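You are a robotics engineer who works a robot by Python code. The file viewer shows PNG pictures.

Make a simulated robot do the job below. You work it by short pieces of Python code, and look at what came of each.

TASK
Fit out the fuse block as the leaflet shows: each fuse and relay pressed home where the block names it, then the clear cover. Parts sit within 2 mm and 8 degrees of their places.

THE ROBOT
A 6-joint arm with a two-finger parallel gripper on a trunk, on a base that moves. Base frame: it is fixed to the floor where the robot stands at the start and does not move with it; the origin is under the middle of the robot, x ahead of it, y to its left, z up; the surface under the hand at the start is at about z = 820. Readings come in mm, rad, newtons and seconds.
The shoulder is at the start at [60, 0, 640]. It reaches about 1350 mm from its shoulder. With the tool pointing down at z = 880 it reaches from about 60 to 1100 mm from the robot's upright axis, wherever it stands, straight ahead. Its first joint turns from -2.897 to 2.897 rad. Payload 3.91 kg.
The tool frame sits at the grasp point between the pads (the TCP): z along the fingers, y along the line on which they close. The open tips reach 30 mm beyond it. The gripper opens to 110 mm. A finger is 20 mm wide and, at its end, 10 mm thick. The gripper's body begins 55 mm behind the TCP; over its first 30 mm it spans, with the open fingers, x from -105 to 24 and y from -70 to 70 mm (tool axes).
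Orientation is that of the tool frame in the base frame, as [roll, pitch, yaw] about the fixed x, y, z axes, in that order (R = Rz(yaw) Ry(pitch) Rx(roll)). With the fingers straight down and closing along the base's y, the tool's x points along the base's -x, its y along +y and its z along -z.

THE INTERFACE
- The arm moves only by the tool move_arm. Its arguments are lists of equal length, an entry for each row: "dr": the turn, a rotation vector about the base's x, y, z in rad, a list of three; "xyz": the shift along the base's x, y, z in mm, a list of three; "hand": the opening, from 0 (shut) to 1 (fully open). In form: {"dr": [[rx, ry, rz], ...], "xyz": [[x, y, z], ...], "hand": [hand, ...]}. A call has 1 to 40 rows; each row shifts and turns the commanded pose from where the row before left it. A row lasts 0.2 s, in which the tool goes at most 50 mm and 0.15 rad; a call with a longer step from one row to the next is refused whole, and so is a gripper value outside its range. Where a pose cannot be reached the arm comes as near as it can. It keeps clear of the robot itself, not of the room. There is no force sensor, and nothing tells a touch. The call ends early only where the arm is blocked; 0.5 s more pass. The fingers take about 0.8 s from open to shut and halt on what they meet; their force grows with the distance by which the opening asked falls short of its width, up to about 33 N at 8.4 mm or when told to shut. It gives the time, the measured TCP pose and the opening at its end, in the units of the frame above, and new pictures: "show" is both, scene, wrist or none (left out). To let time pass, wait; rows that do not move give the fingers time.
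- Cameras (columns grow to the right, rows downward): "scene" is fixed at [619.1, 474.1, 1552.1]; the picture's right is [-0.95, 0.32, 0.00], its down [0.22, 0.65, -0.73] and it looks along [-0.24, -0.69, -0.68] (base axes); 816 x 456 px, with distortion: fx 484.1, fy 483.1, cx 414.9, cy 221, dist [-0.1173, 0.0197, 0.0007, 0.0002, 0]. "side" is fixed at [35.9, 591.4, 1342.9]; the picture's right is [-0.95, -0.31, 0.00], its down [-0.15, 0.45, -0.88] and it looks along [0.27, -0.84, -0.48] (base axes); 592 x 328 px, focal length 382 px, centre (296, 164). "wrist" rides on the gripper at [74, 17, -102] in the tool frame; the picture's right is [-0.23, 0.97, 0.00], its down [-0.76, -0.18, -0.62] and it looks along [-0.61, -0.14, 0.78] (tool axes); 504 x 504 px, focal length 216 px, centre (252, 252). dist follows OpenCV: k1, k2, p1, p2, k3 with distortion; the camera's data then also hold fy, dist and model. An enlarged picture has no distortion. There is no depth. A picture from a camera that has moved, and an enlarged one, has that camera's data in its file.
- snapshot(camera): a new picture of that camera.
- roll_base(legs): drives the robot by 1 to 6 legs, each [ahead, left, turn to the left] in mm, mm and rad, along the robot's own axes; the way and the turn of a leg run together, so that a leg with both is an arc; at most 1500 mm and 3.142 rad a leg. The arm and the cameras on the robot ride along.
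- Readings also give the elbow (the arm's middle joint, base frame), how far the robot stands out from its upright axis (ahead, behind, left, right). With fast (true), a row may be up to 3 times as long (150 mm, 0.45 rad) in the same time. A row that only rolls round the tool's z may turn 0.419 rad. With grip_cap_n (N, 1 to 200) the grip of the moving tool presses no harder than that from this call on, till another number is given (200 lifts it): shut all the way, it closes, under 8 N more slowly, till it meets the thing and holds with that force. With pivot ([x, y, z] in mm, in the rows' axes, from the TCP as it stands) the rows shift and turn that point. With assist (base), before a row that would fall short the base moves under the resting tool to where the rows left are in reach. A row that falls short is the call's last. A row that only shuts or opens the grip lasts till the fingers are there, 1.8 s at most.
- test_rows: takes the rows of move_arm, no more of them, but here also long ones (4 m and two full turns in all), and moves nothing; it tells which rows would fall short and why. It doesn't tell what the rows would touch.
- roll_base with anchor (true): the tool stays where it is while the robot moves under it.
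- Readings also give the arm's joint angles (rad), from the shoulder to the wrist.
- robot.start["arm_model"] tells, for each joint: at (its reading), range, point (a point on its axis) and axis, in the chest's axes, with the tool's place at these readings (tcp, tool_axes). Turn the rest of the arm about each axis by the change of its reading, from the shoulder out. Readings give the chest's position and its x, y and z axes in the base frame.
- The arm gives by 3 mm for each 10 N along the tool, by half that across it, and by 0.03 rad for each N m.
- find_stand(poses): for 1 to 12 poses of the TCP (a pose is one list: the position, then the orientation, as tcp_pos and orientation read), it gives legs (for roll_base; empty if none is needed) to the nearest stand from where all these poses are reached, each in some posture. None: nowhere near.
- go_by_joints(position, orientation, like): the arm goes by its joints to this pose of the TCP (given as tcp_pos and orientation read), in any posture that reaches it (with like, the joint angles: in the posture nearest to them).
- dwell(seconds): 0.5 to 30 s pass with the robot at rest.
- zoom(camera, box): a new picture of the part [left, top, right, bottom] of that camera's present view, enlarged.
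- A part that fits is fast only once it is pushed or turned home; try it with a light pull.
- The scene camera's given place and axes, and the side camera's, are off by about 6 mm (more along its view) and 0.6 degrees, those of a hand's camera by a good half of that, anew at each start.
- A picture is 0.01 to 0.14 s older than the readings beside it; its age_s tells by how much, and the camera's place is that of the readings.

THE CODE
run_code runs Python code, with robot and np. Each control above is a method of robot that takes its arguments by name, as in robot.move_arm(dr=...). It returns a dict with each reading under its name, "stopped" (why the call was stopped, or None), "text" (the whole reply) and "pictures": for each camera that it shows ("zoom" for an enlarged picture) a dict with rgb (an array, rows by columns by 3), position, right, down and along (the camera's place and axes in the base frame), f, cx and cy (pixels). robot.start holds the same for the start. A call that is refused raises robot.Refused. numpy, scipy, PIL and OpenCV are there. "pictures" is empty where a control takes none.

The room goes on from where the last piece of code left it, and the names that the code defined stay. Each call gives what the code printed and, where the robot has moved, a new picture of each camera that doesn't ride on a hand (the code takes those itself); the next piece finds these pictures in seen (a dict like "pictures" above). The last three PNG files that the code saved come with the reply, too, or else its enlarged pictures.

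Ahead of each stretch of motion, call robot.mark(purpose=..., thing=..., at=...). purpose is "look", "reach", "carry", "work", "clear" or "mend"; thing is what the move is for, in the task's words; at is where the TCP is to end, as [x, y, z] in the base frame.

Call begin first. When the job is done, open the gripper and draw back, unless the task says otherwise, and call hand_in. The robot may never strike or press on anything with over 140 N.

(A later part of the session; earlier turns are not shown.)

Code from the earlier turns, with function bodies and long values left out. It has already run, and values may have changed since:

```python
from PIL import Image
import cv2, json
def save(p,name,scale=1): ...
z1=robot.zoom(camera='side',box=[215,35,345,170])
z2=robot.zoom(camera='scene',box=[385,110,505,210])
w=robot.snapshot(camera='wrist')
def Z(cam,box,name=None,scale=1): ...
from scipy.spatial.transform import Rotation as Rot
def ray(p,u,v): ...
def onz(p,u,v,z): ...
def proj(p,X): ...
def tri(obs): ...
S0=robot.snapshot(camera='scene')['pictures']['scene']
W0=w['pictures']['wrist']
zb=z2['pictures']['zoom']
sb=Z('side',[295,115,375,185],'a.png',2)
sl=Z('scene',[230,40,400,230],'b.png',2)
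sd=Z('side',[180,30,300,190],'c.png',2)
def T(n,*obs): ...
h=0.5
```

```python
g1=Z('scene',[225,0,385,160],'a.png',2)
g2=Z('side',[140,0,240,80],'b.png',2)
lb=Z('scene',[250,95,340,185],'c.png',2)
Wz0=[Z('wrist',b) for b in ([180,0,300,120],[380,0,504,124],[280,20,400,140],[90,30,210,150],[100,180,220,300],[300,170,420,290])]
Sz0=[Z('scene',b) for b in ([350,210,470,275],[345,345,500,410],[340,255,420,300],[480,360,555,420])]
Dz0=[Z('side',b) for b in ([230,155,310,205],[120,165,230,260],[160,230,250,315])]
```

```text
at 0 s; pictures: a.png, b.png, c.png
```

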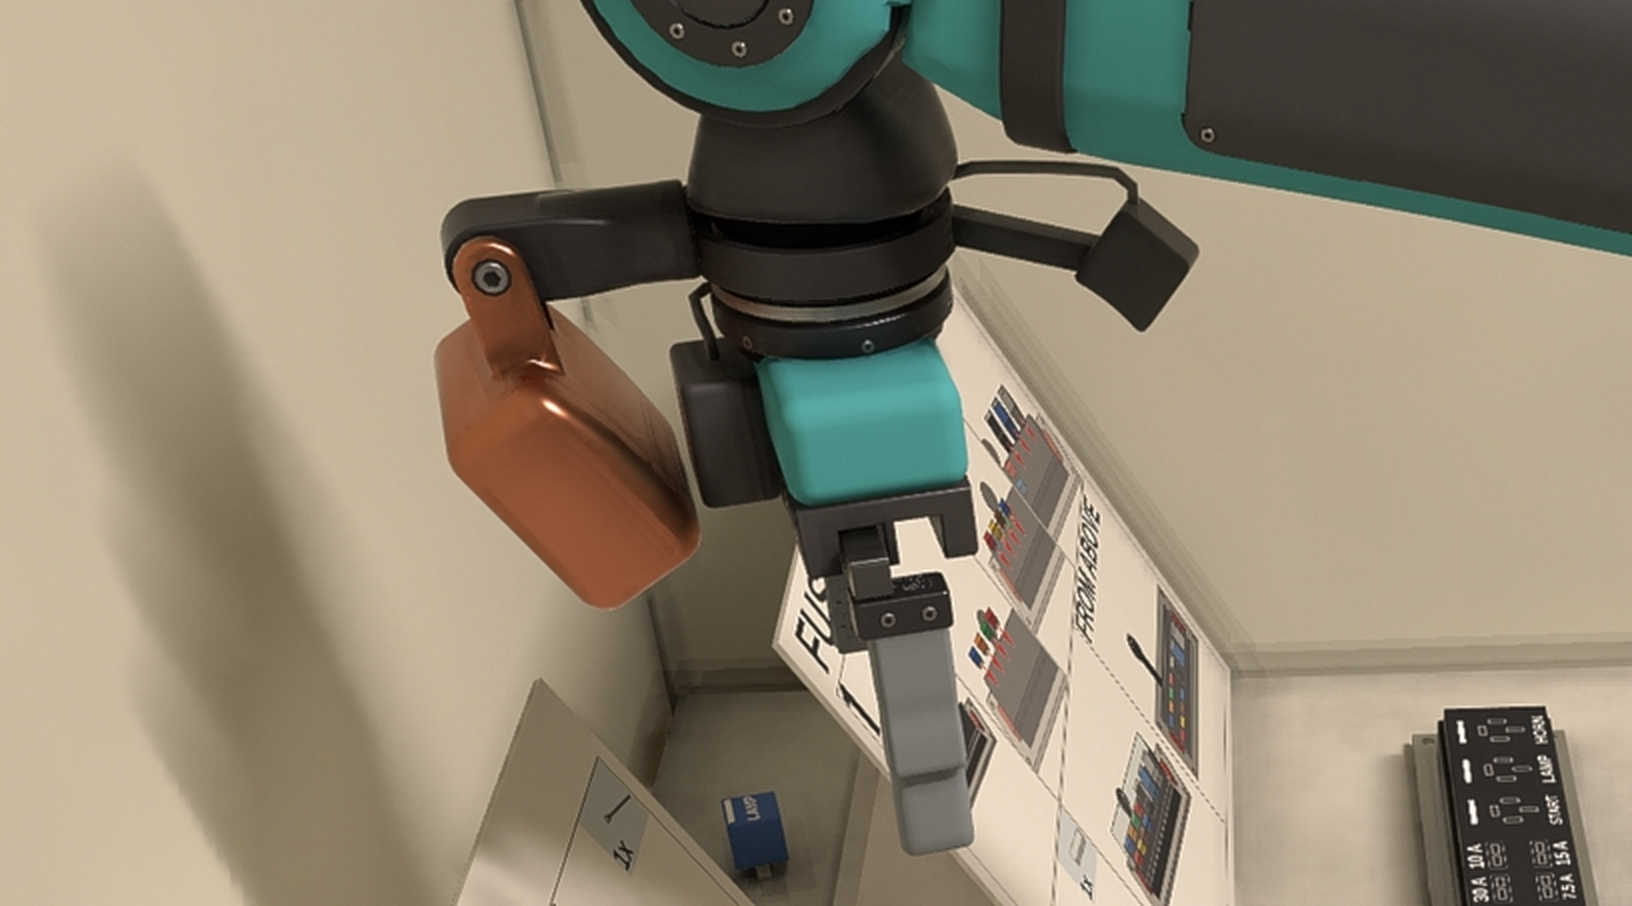

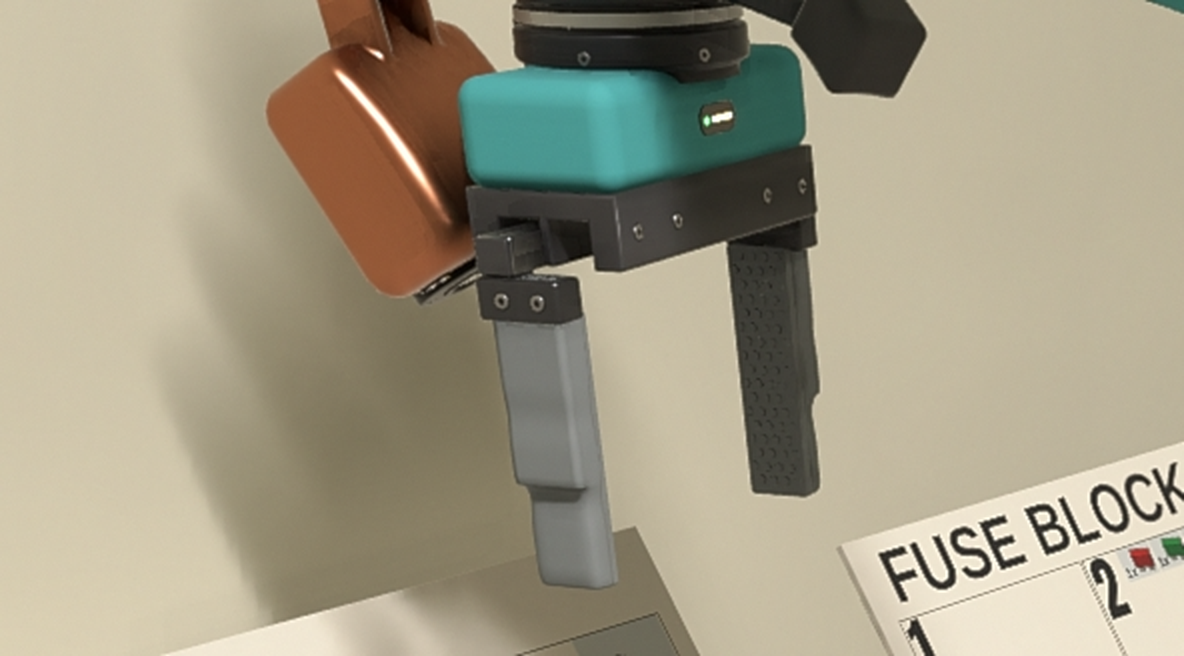

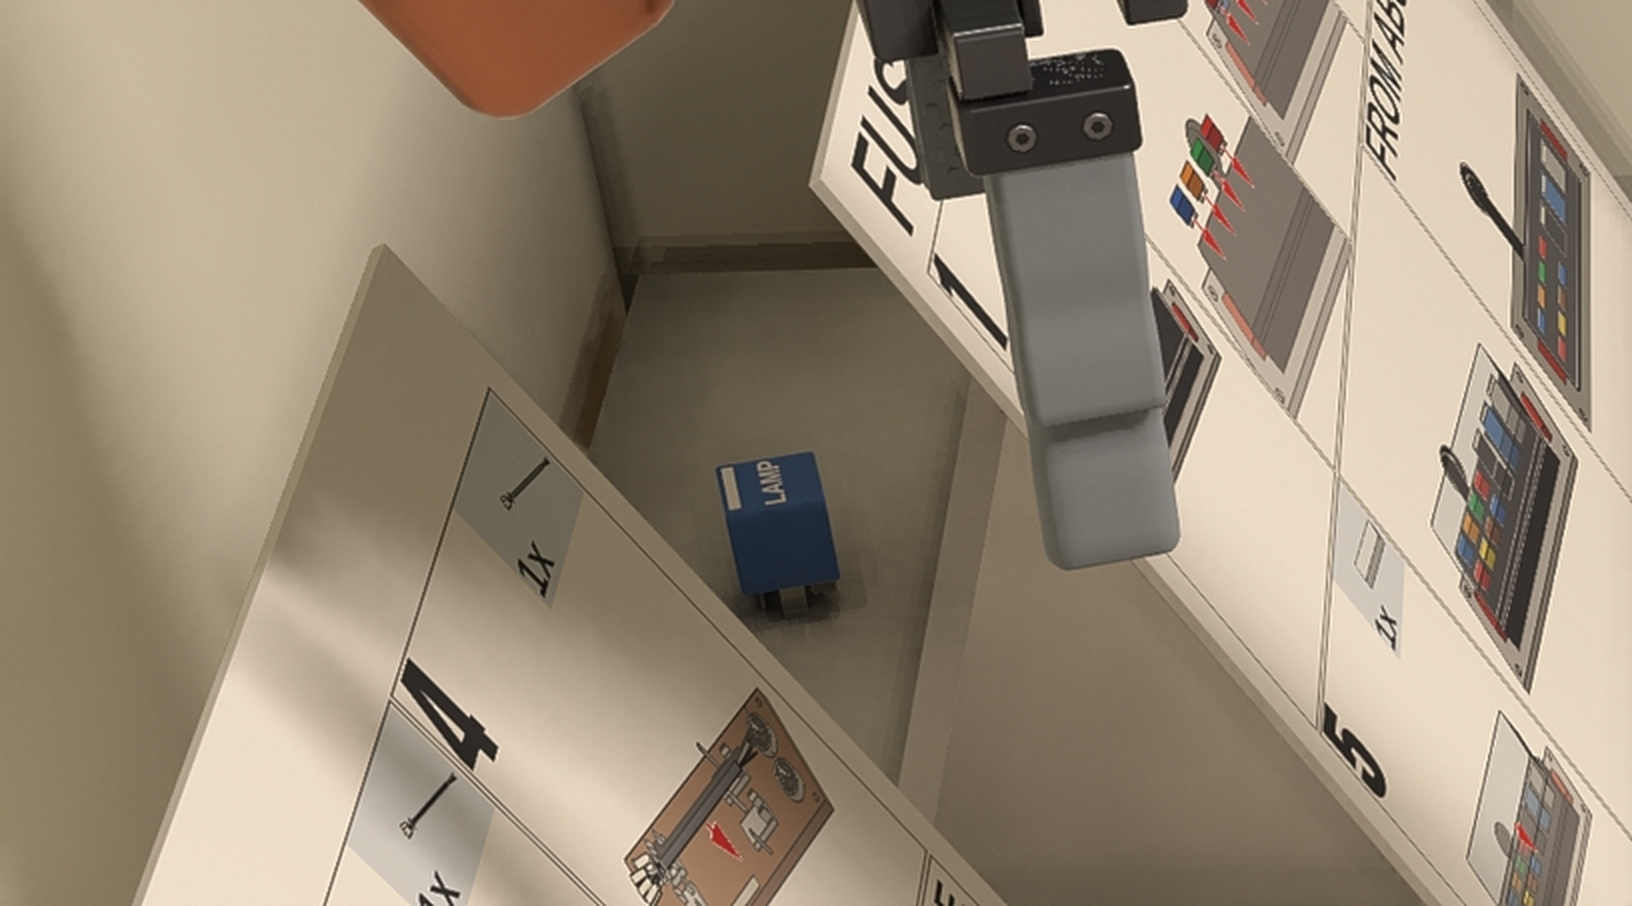

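```python
nn=np.array([np.cos(np.radians(-15.3)),np.sin(np.radians(-15.3)),0]);aa=np.array([-nn[1],nn[0],0])
def NA(X): X=np.array(X);return np.array([X@nn,X@aa,X[2]])
for n,(u,v,z) in dict(tabcorner=(637,276,806),tabback=(592,445,806),wallcorner=(622,276,806),lampA=(716,466,850),lampB=(813,452,850),lampC=(826,499,850),lampD=(728,516,850),pin=(795,614,806),strut=(968,385,806)).items():
    X=onz(lb,u*h,v*h,z);print(n,X,NA(X))
for X in ([576,-381,1072],[428,-337,805],[316,-731,809],[657.6,-386.5,1068],[511.5,-340.7,806],[599,-491,794]): print(NA(X))
def mosaic(ps,name,cols=2,scale=1):
    H=max(p['rgb'].shape[0] for p in ps);W=max(p['rgb'].shape[1] for p in ps)
    rows=(len(ps)+cols-1)//cols
    M=np.zeros((rows*H,cols*W,3),np.uint8)
    for i,p in enumerate(ps):
        a=p['rgb'];M[(i//cols)*H:(i//cols)*H+a.shape[0],(i%cols)*W:(i%cols)*W+a.shape[1]]=a
    im=Image.fromarray(M)
    if scale!=1: im=im.resize((int(im.width*scale),int(im.height*scale)),Image.LANCZOS)
    im.save(name);print(name,'tile',W,H)
mosaic(Wz0,'a.png',3);mosaic(Sz0,'b.png',2);mosaic(Dz0,'c.png',2)
```

```text
tabcorner [ 607.8 -815.5  806. ] [ 801.4 -626.3  806. ]
tabback [ 631.  -728.1  806. ] [ 800.8 -535.8  806. ]
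wallcorner [ 612. -817.  806.] [ 805.9 -626.5  806. ]
lampA [ 600.3 -636.4  850. ] [ 747.  -455.4  850. ]
lampB [ 575.  -634.8  850. ] [ 722.1 -460.6  850. ]
lampC [ 575.  -611.4  850. ] [ 716. -438.  850.]
lampD [ 600.5 -611.8  850. ] [ 740.7 -431.7  850. ]
pin [ 588.5 -626.8  806. ] [ 733.1 -449.3  806. ]
strut [ 524.7 -724.6  806. ] [ 697.3 -560.4  806. ]
[ 656.1 -215.5 1072. ]
[ 501.8 -212.1  805. ]
[ 497.7 -621.7  809. ]
[ 736.3 -199.3 1068. ]
[ 583.3 -193.7  806. ]
[ 707.3 -315.5  794. ]
a.png tile 504 504
b.png tile 816 453
c.png tile 592 328
at 0 s; pictures: a.png, b.png, c.png
```

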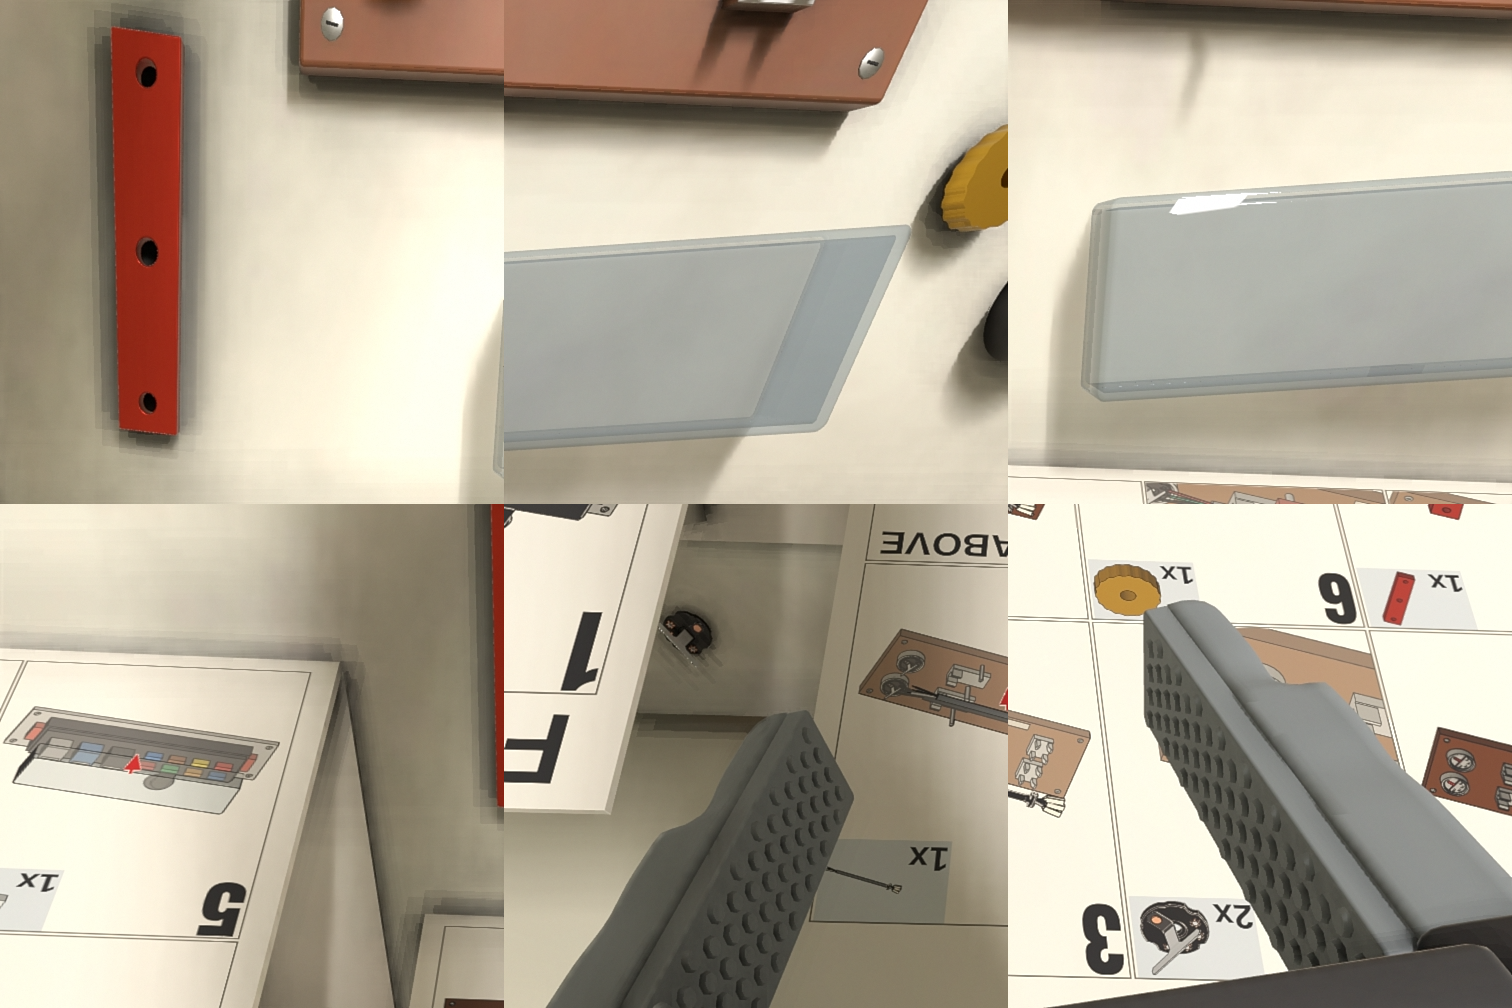

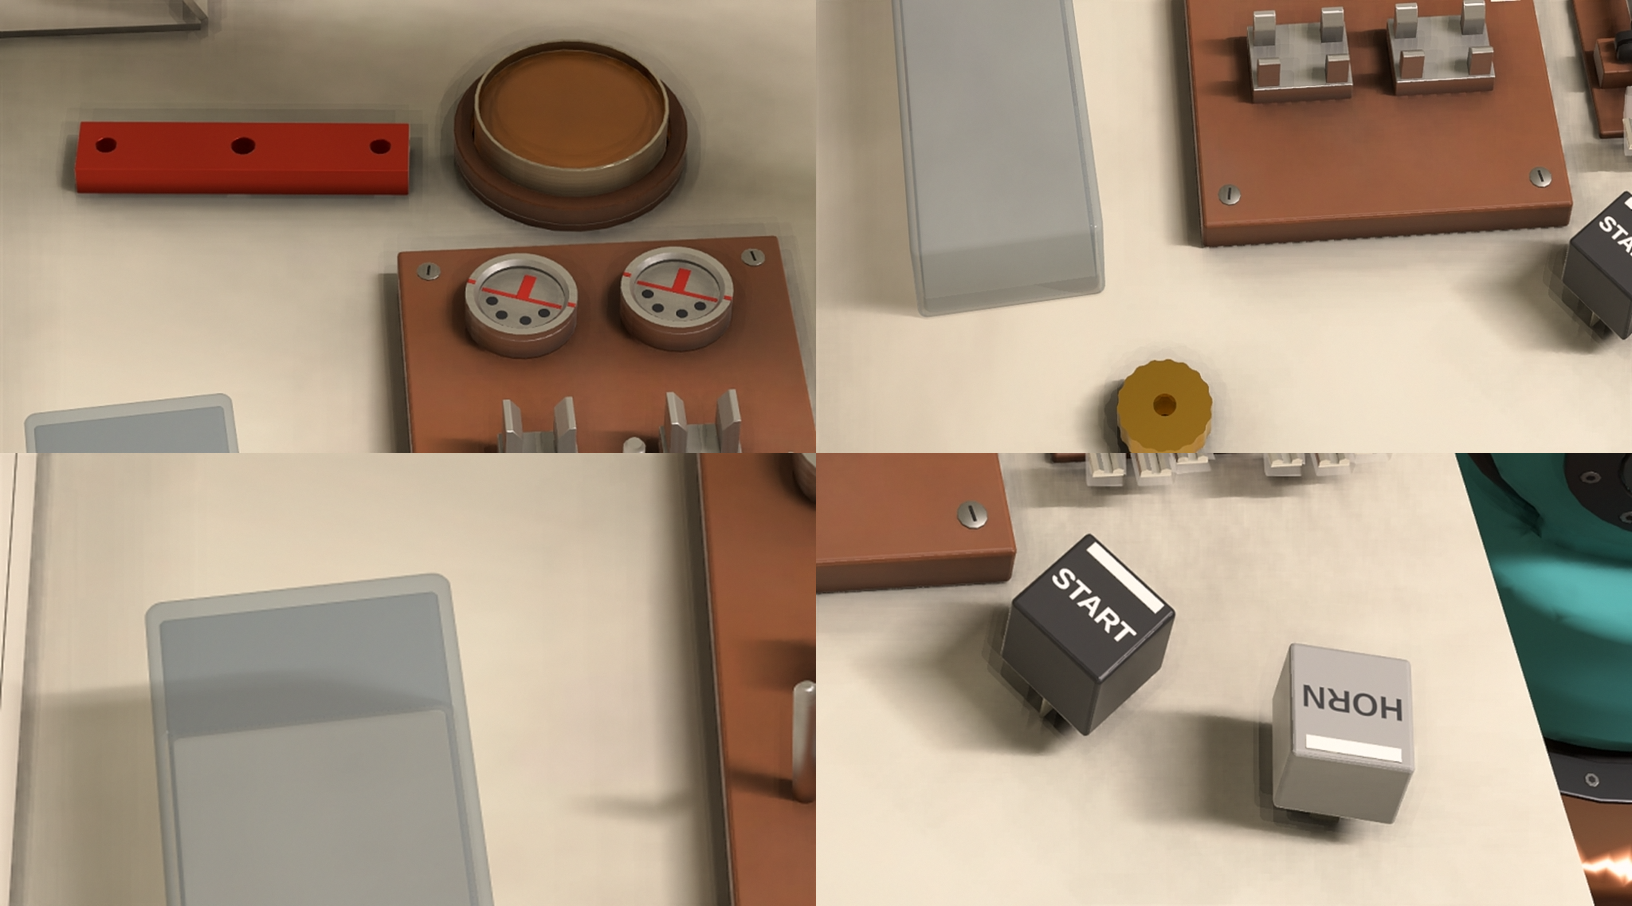

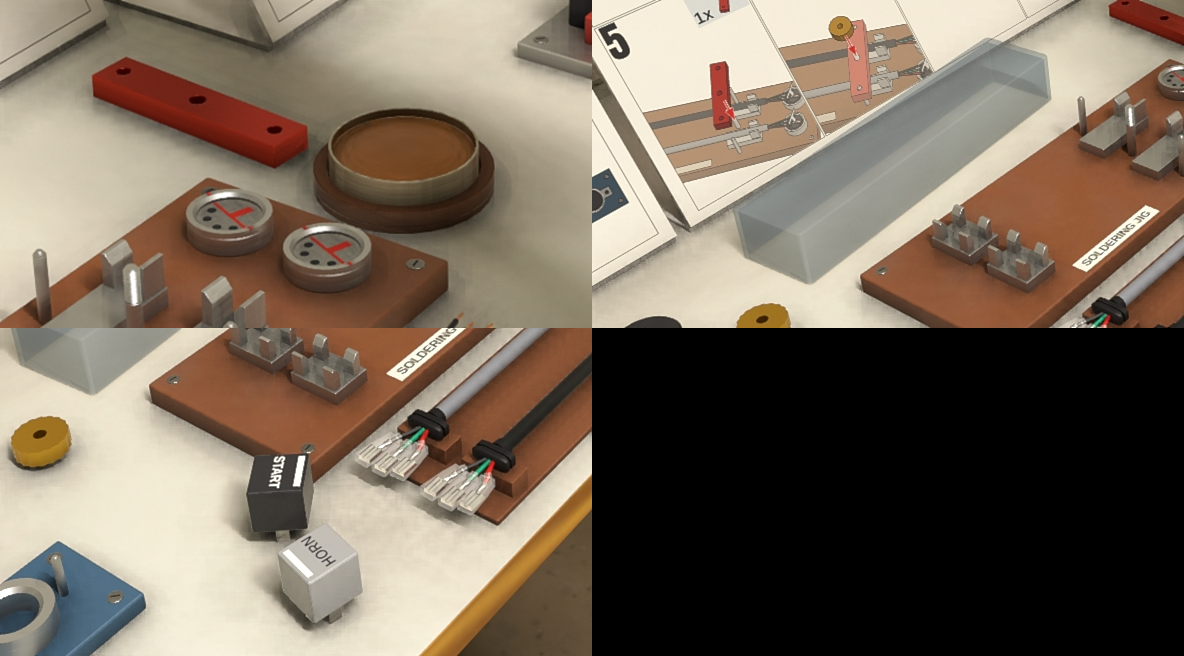

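```python
def Rtool(psi_deg):
    c,s=np.cos(np.radians(psi_deg)),np.sin(np.radians(psi_deg))
    x=np.array([c,s,0]);z=np.array([0,0,-1.]);return np.stack([x,np.cross(z,x),z],1)
def RM(r): return Rot.from_euler('xyz',r['orientation']).as_matrix()
cmdP=np.array(robot.start['tcp_pos'],float);cmdR=Rtool(180);cmdH=1.0
last=robot.start;LOG=[]
def plan(wps,v=45.,wmax=0.14,blend=25.,ease=True):
    """wps: list of (P,R or None,hand or None). Smooth rows through the way points."""
    Ps=[cmdP.copy()];Rs=[cmdR.copy()];Hs=[cmdH];ts=[0.]
    for wp in wps:
        P=np.array(wp[0],float);R=Rs[-1] if len(wp)<2 or wp[1] is None else wp[1];H=Hs[-1] if len(wp)<3 or wp[2] is None else wp[2]
        vv=wp[3] if len(wp)>3 else v
        dt=max(np.linalg.norm(P-Ps[-1])/vv,Rot.from_matrix(R@Rs[-1].T).magnitude()/wmax,1e-3)
        Ps.append(P);Rs.append(R);Hs.append(H);ts.append(ts[-1]+dt)
    Tt=ts[-1];N=max(1,int(np.ceil(Tt-1e-6)))
    tt=np.arange(N+1)/N*Tt
    def at(t):
        t=min(max(t,0),Tt);i=min(np.searchsorted(ts,t,side='right')-1,len(ts)-2);s=(t-ts[i])/(ts[i+1]-ts[i])
        R=Rot.from_rotvec(s*Rot.from_matrix(Rs[i+1]@Rs[i].T).as_rotvec()).as_matrix()@Rs[i]
        return Ps[i]+s*(Ps[i+1]-Ps[i]),R,Hs[i]+s*(Hs[i+1]-Hs[i])
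    pts=[at(t) for t in tt]
    if ease and N>=3:   # soft start and stop
        tt2=np.concatenate([[0],(tt[:-1]+tt[1:])/2,[Tt]]);pts=[at(t) for t in tt2]
    dr=[];xyz=[];hand=[]
    for (P0,R0,_),(P1,R1,H1) in zip(pts[:-1],pts[1:]):
        dr.append(Rot.from_matrix(R1@R0.T).as_rotvec().tolist());xyz.append((P1-P0).tolist());hand.append(float(min(1,max(0,H1))))
    return dict(dr=dr,xyz=xyz,hand=hand),(Ps[-1],Rs[-1],Hs[-1])
def report(r):
    global last
    last=r
    e=Rot.from_matrix(RM(r)@cmdR.T).as_rotvec()*1000
    print('t',r['time_s'],'tcp',r['tcp_pos'],'err',np.array(r['tcp_pos'])-cmdP,'rot mrad',e,'w',r['width'],'STOPPED '+str(r['stopped']) if r['stopped'] else '')
    LOG.append((cmdP.copy(),cmdR.copy(),r['tcp_pos'],r['orientation'],r['width']))
def go(wps,v=45.,wmax=0.14,ease=True,hold=0,**kw):
    global cmdP,cmdR,cmdH
    rows,(P,R,H)=plan(wps,v,wmax,ease=ease)
    for i in range(hold): rows['dr'].append([0,0,0]);rows['xyz'].append([0,0,0]);rows['hand'].append(rows['hand'][-1])
    r=robot.move_arm(**rows,**kw)
    cmdP,cmdR,cmdH=P,R,H
    report(r)
    if r['stopped']: print(r['text'])
    return r
def grip(wmm,**kw):
    global cmdH
    cmdH=wmm/110.
    r=robot.move_arm(dr=[[0,0,0]],xyz=[[0,0,0]],hand=[cmdH],**kw);report(r);return r
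RA=Rtool(74.7)
rows,_=plan([([330,-285,1080],Rtool(105)),([235,-300,1010],RA),([181,-345,880],RA)])
print(robot.test_rows(**rows)['text'])
robot.mark(purpose='reach',thing='15 A fuse',at=[181,-345,852])
r=go([([330,-285,1075],Rtool(105))])
print(r['text'])
W1=robot.snapshot(camera='wrist')['pictures']['wrist'];save(W1,'a.png',2);R1=r
```

```text
every row is in reach
t 3.2 tcp [328.4, -282.3, 1075.2] err [-1.6  2.7  0.2] rot mrad [ 0.9 -3.5  1.4] w 109.8 
time_s: 3.2
tcp_pos: [328.4, -282.3, 1075.2]
orientation: [3.138, 0.0, 1.834]
width: 109.8
joint angles: [0.815, -0.346, 0.0, 1.876, 0.003, 1.609, 0.492]
elbow: [-46.2, 111.9, 1213.8]
joints allow a turn about the tool's z of: [2.443, -3.491]
robot x, y, heading: [1.2, 0.2, 0.001]
stands out: [399.0, 305.0, 305.0, 399.0]
chest position: [62.0, 0.2, 639.4]
chest axes: [[1.0, 0.0, -0.0012], [0.0, 1.0, 0.0003], [0.0012, -0.0003, 1.0]]
at 3 s; pictures: scene, side, a.png
```

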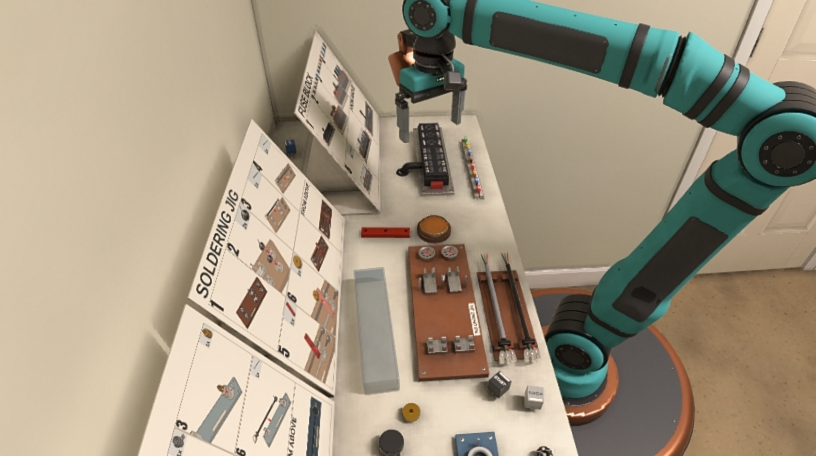

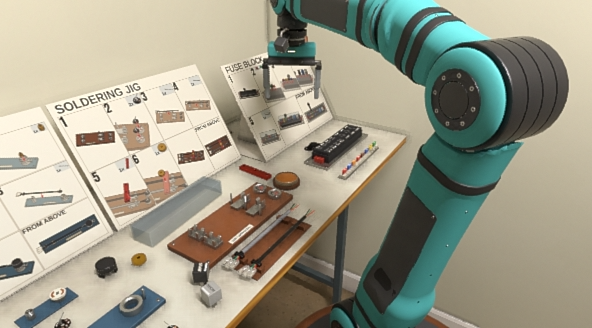

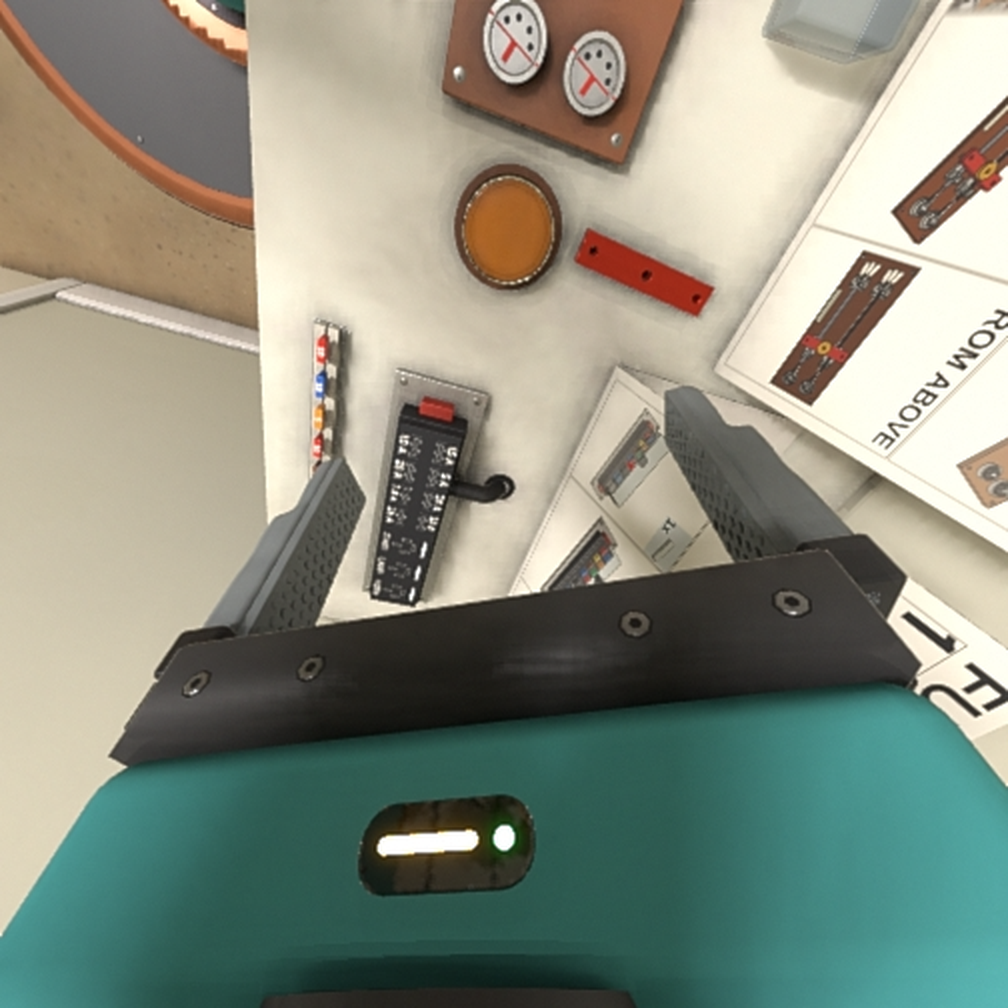

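```python
Wz1=[Z('wrist',b) for b in ([215,10,325,120],[275,95,375,195],[145,150,255,260],[165,215,265,315])]
mosaic(Wz1,'a.png',2,1.5)
D1=[Z('side',b) for b in ([300,115,385,185],[260,20,340,110])]
S1=[Z('scene',b) for b in ([380,55,480,150],)]
mosaic(D1,'b.png',1,2);mosaic(S1,'c.png',1,1.5)
print(Wz1[0]['position'],W1['position'])
```

```text
a.png tile 504 504
b.png tile 592 328
c.png tile 816 453
[ 324.4 -207.1 1177.3] [ 324.4 -207.1 1177.3]
at 3 s; pictures: a.png, b.png, c.png
```

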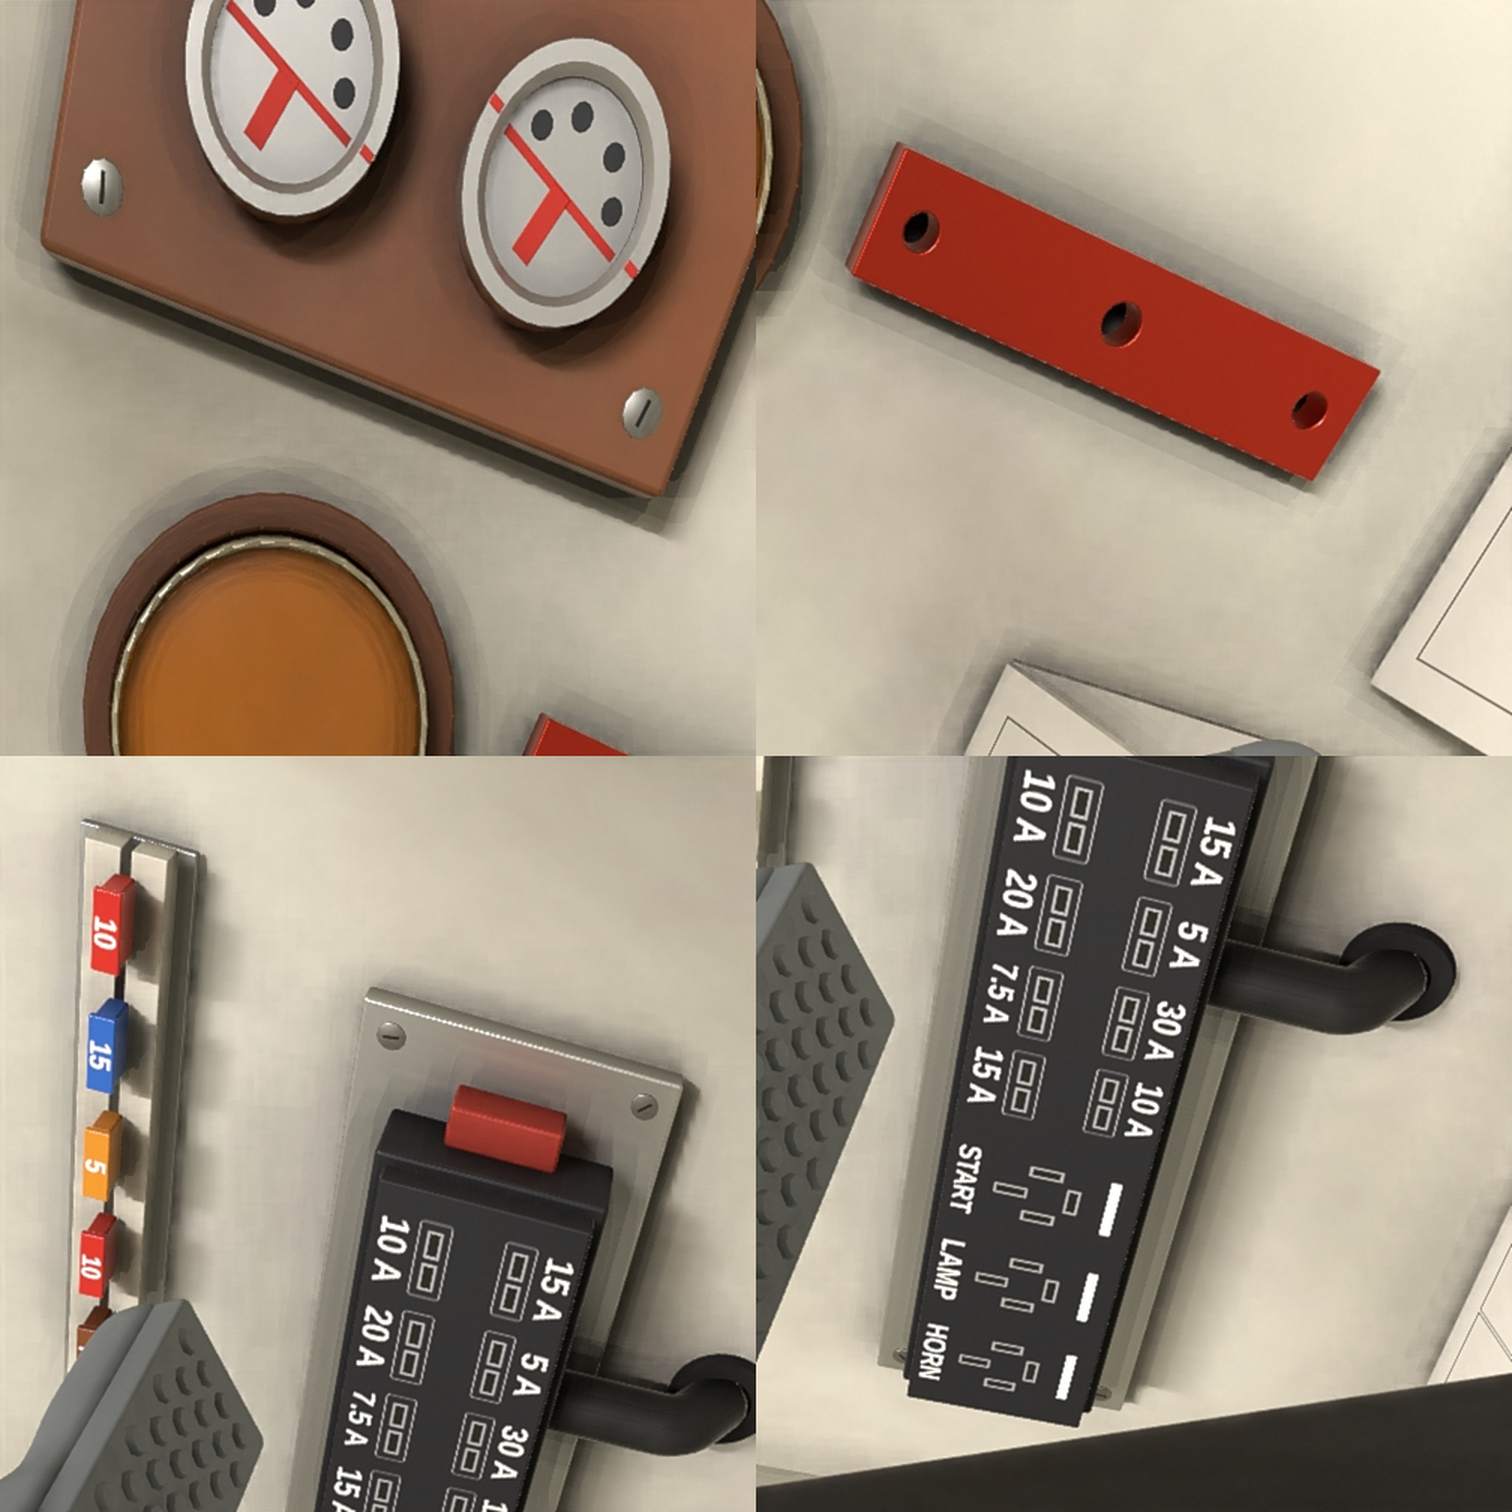

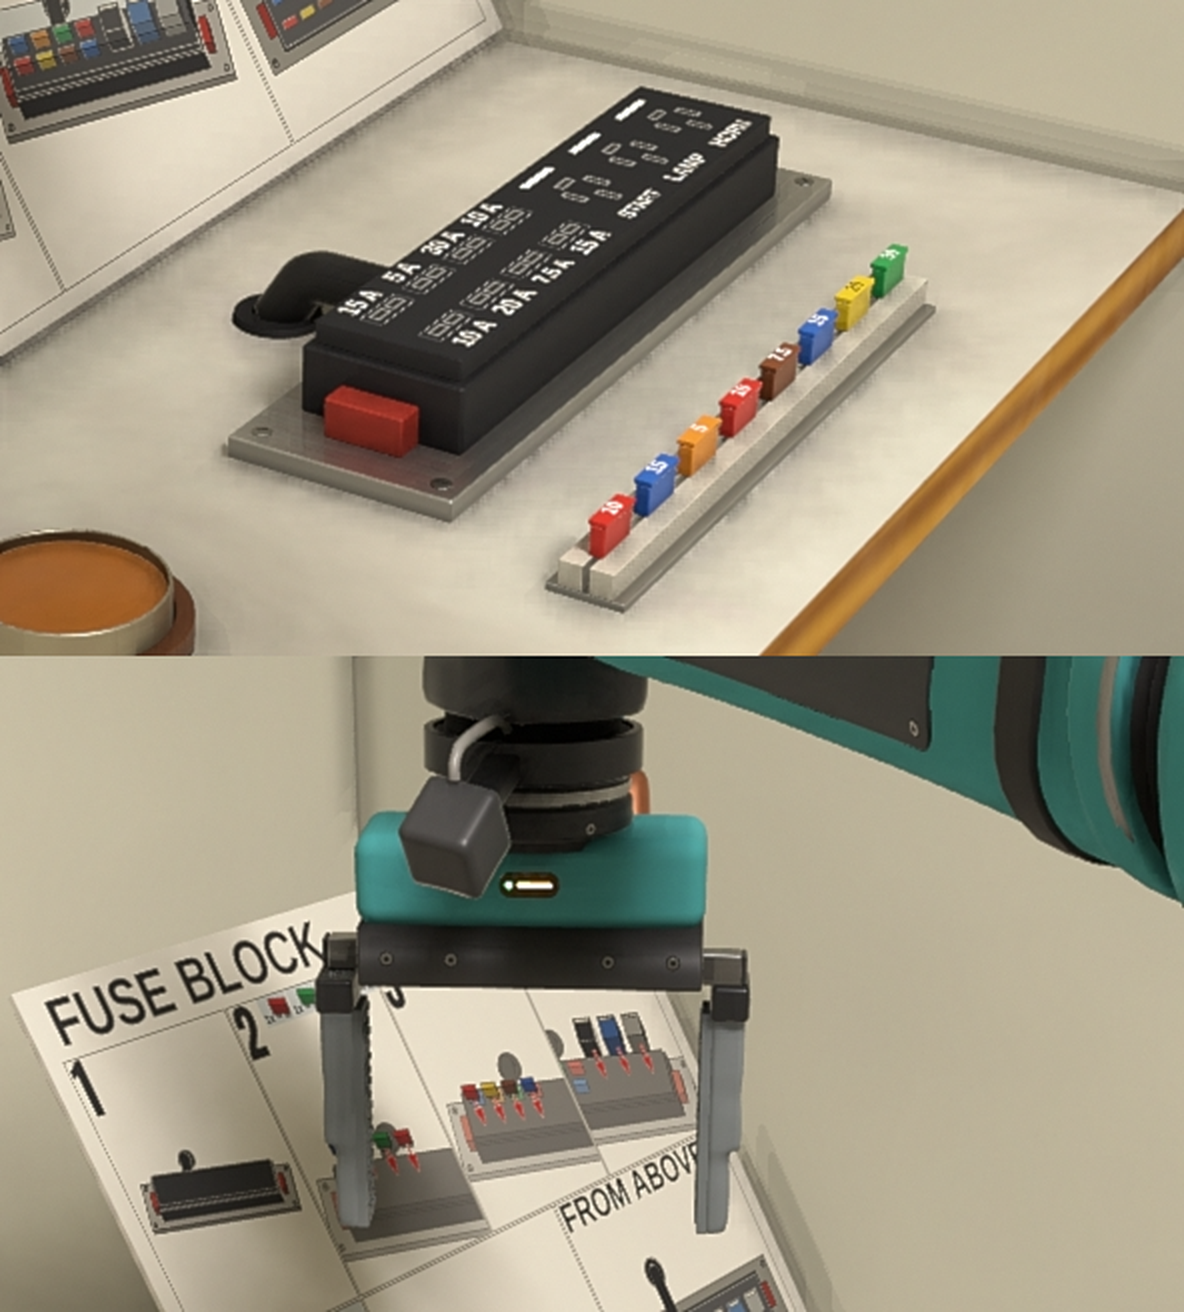

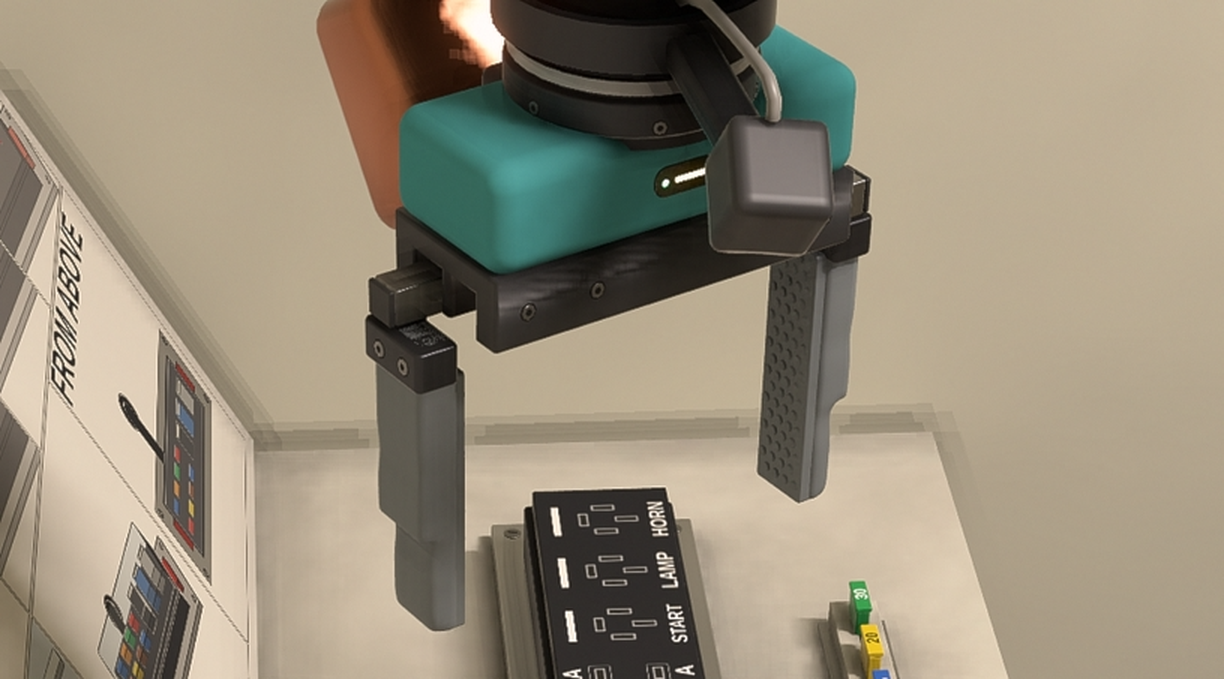

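```python
r=go([([215,-335,950],RA,0.8)]);R2=r
W2=robot.snapshot(camera='wrist')['pictures']['wrist'];save(W2,'a.png',2)
```

```text
t 4.9 tcp [214.1, -334.3, 951.5] err [-0.9  0.7  1.5] rot mrad [1.6 2.2 2.2] w 88.0
at 5 s; pictures: scene, side, a.png
```

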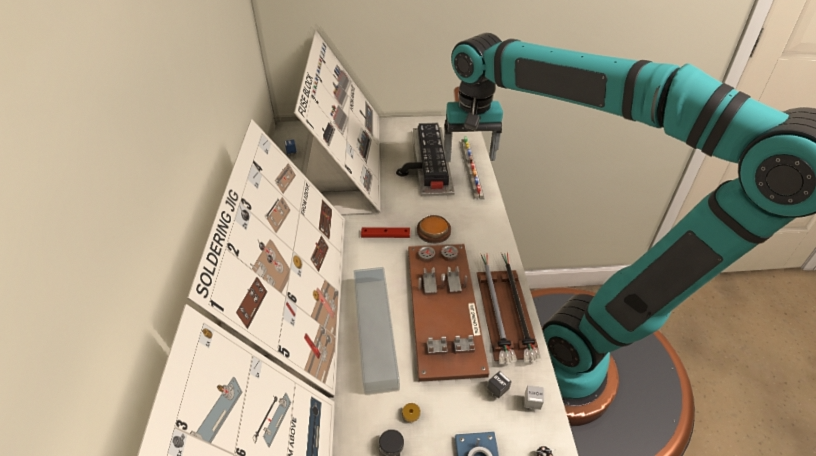

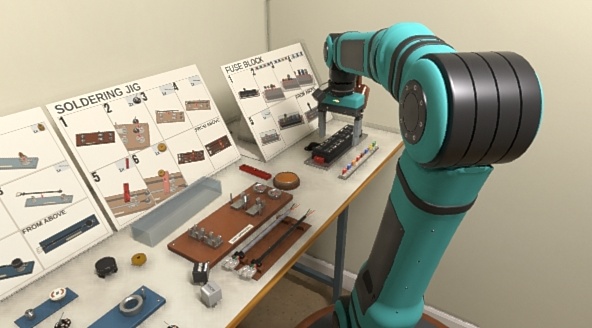

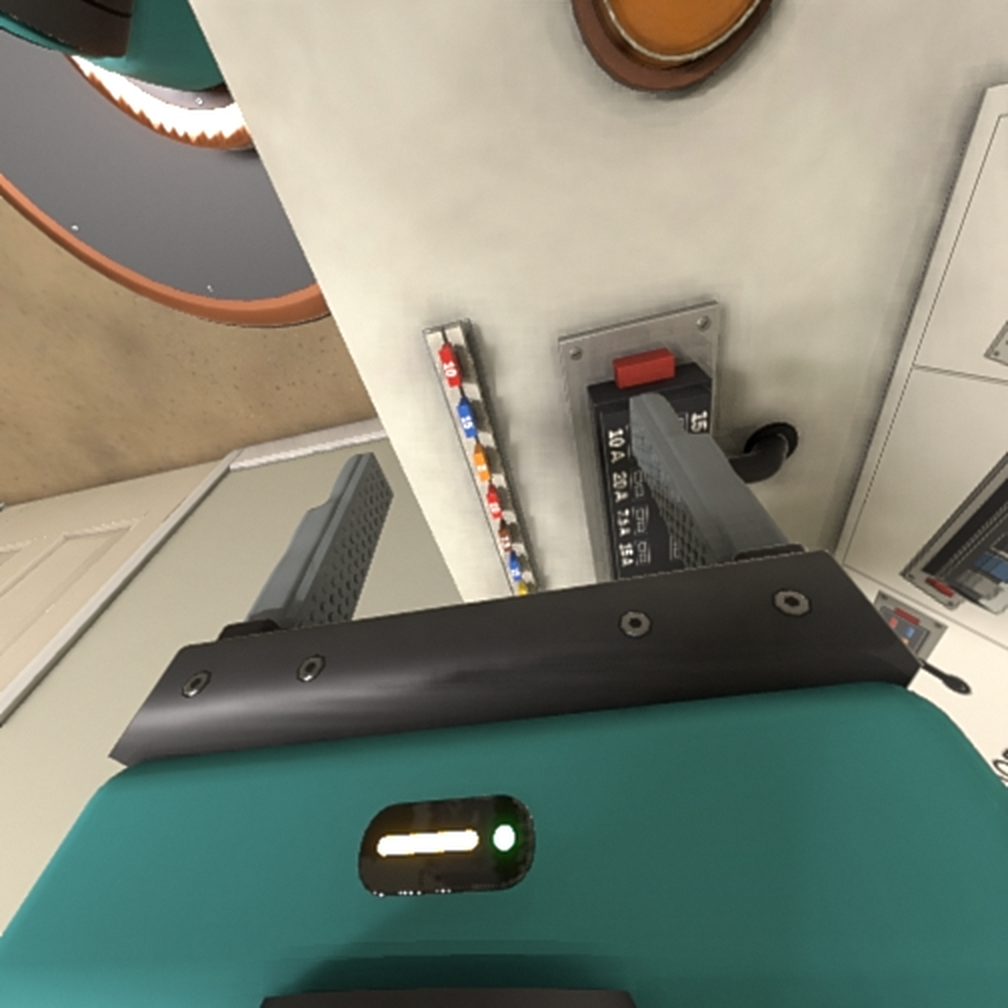

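```python
Wz2=[Z('wrist',b) for b in ([190,150,274,234],[205,215,289,299],[275,140,365,230],[280,205,370,295])]
mosaic(Wz2,'a.png',2,1.5)
D2=[Z('side',b) for b in ([300,85,385,160],)]
S2=[Z('scene',b) for b in ([430,100,515,175],)]
mosaic(D2,'b.png',1,2);mosaic(S2,'c.png',1,1.5)
```

```text
a.png tile 504 504
b.png tile 592 328
c.png tile 816 453
at 5 s; pictures: a.png, b.png, c.png
```

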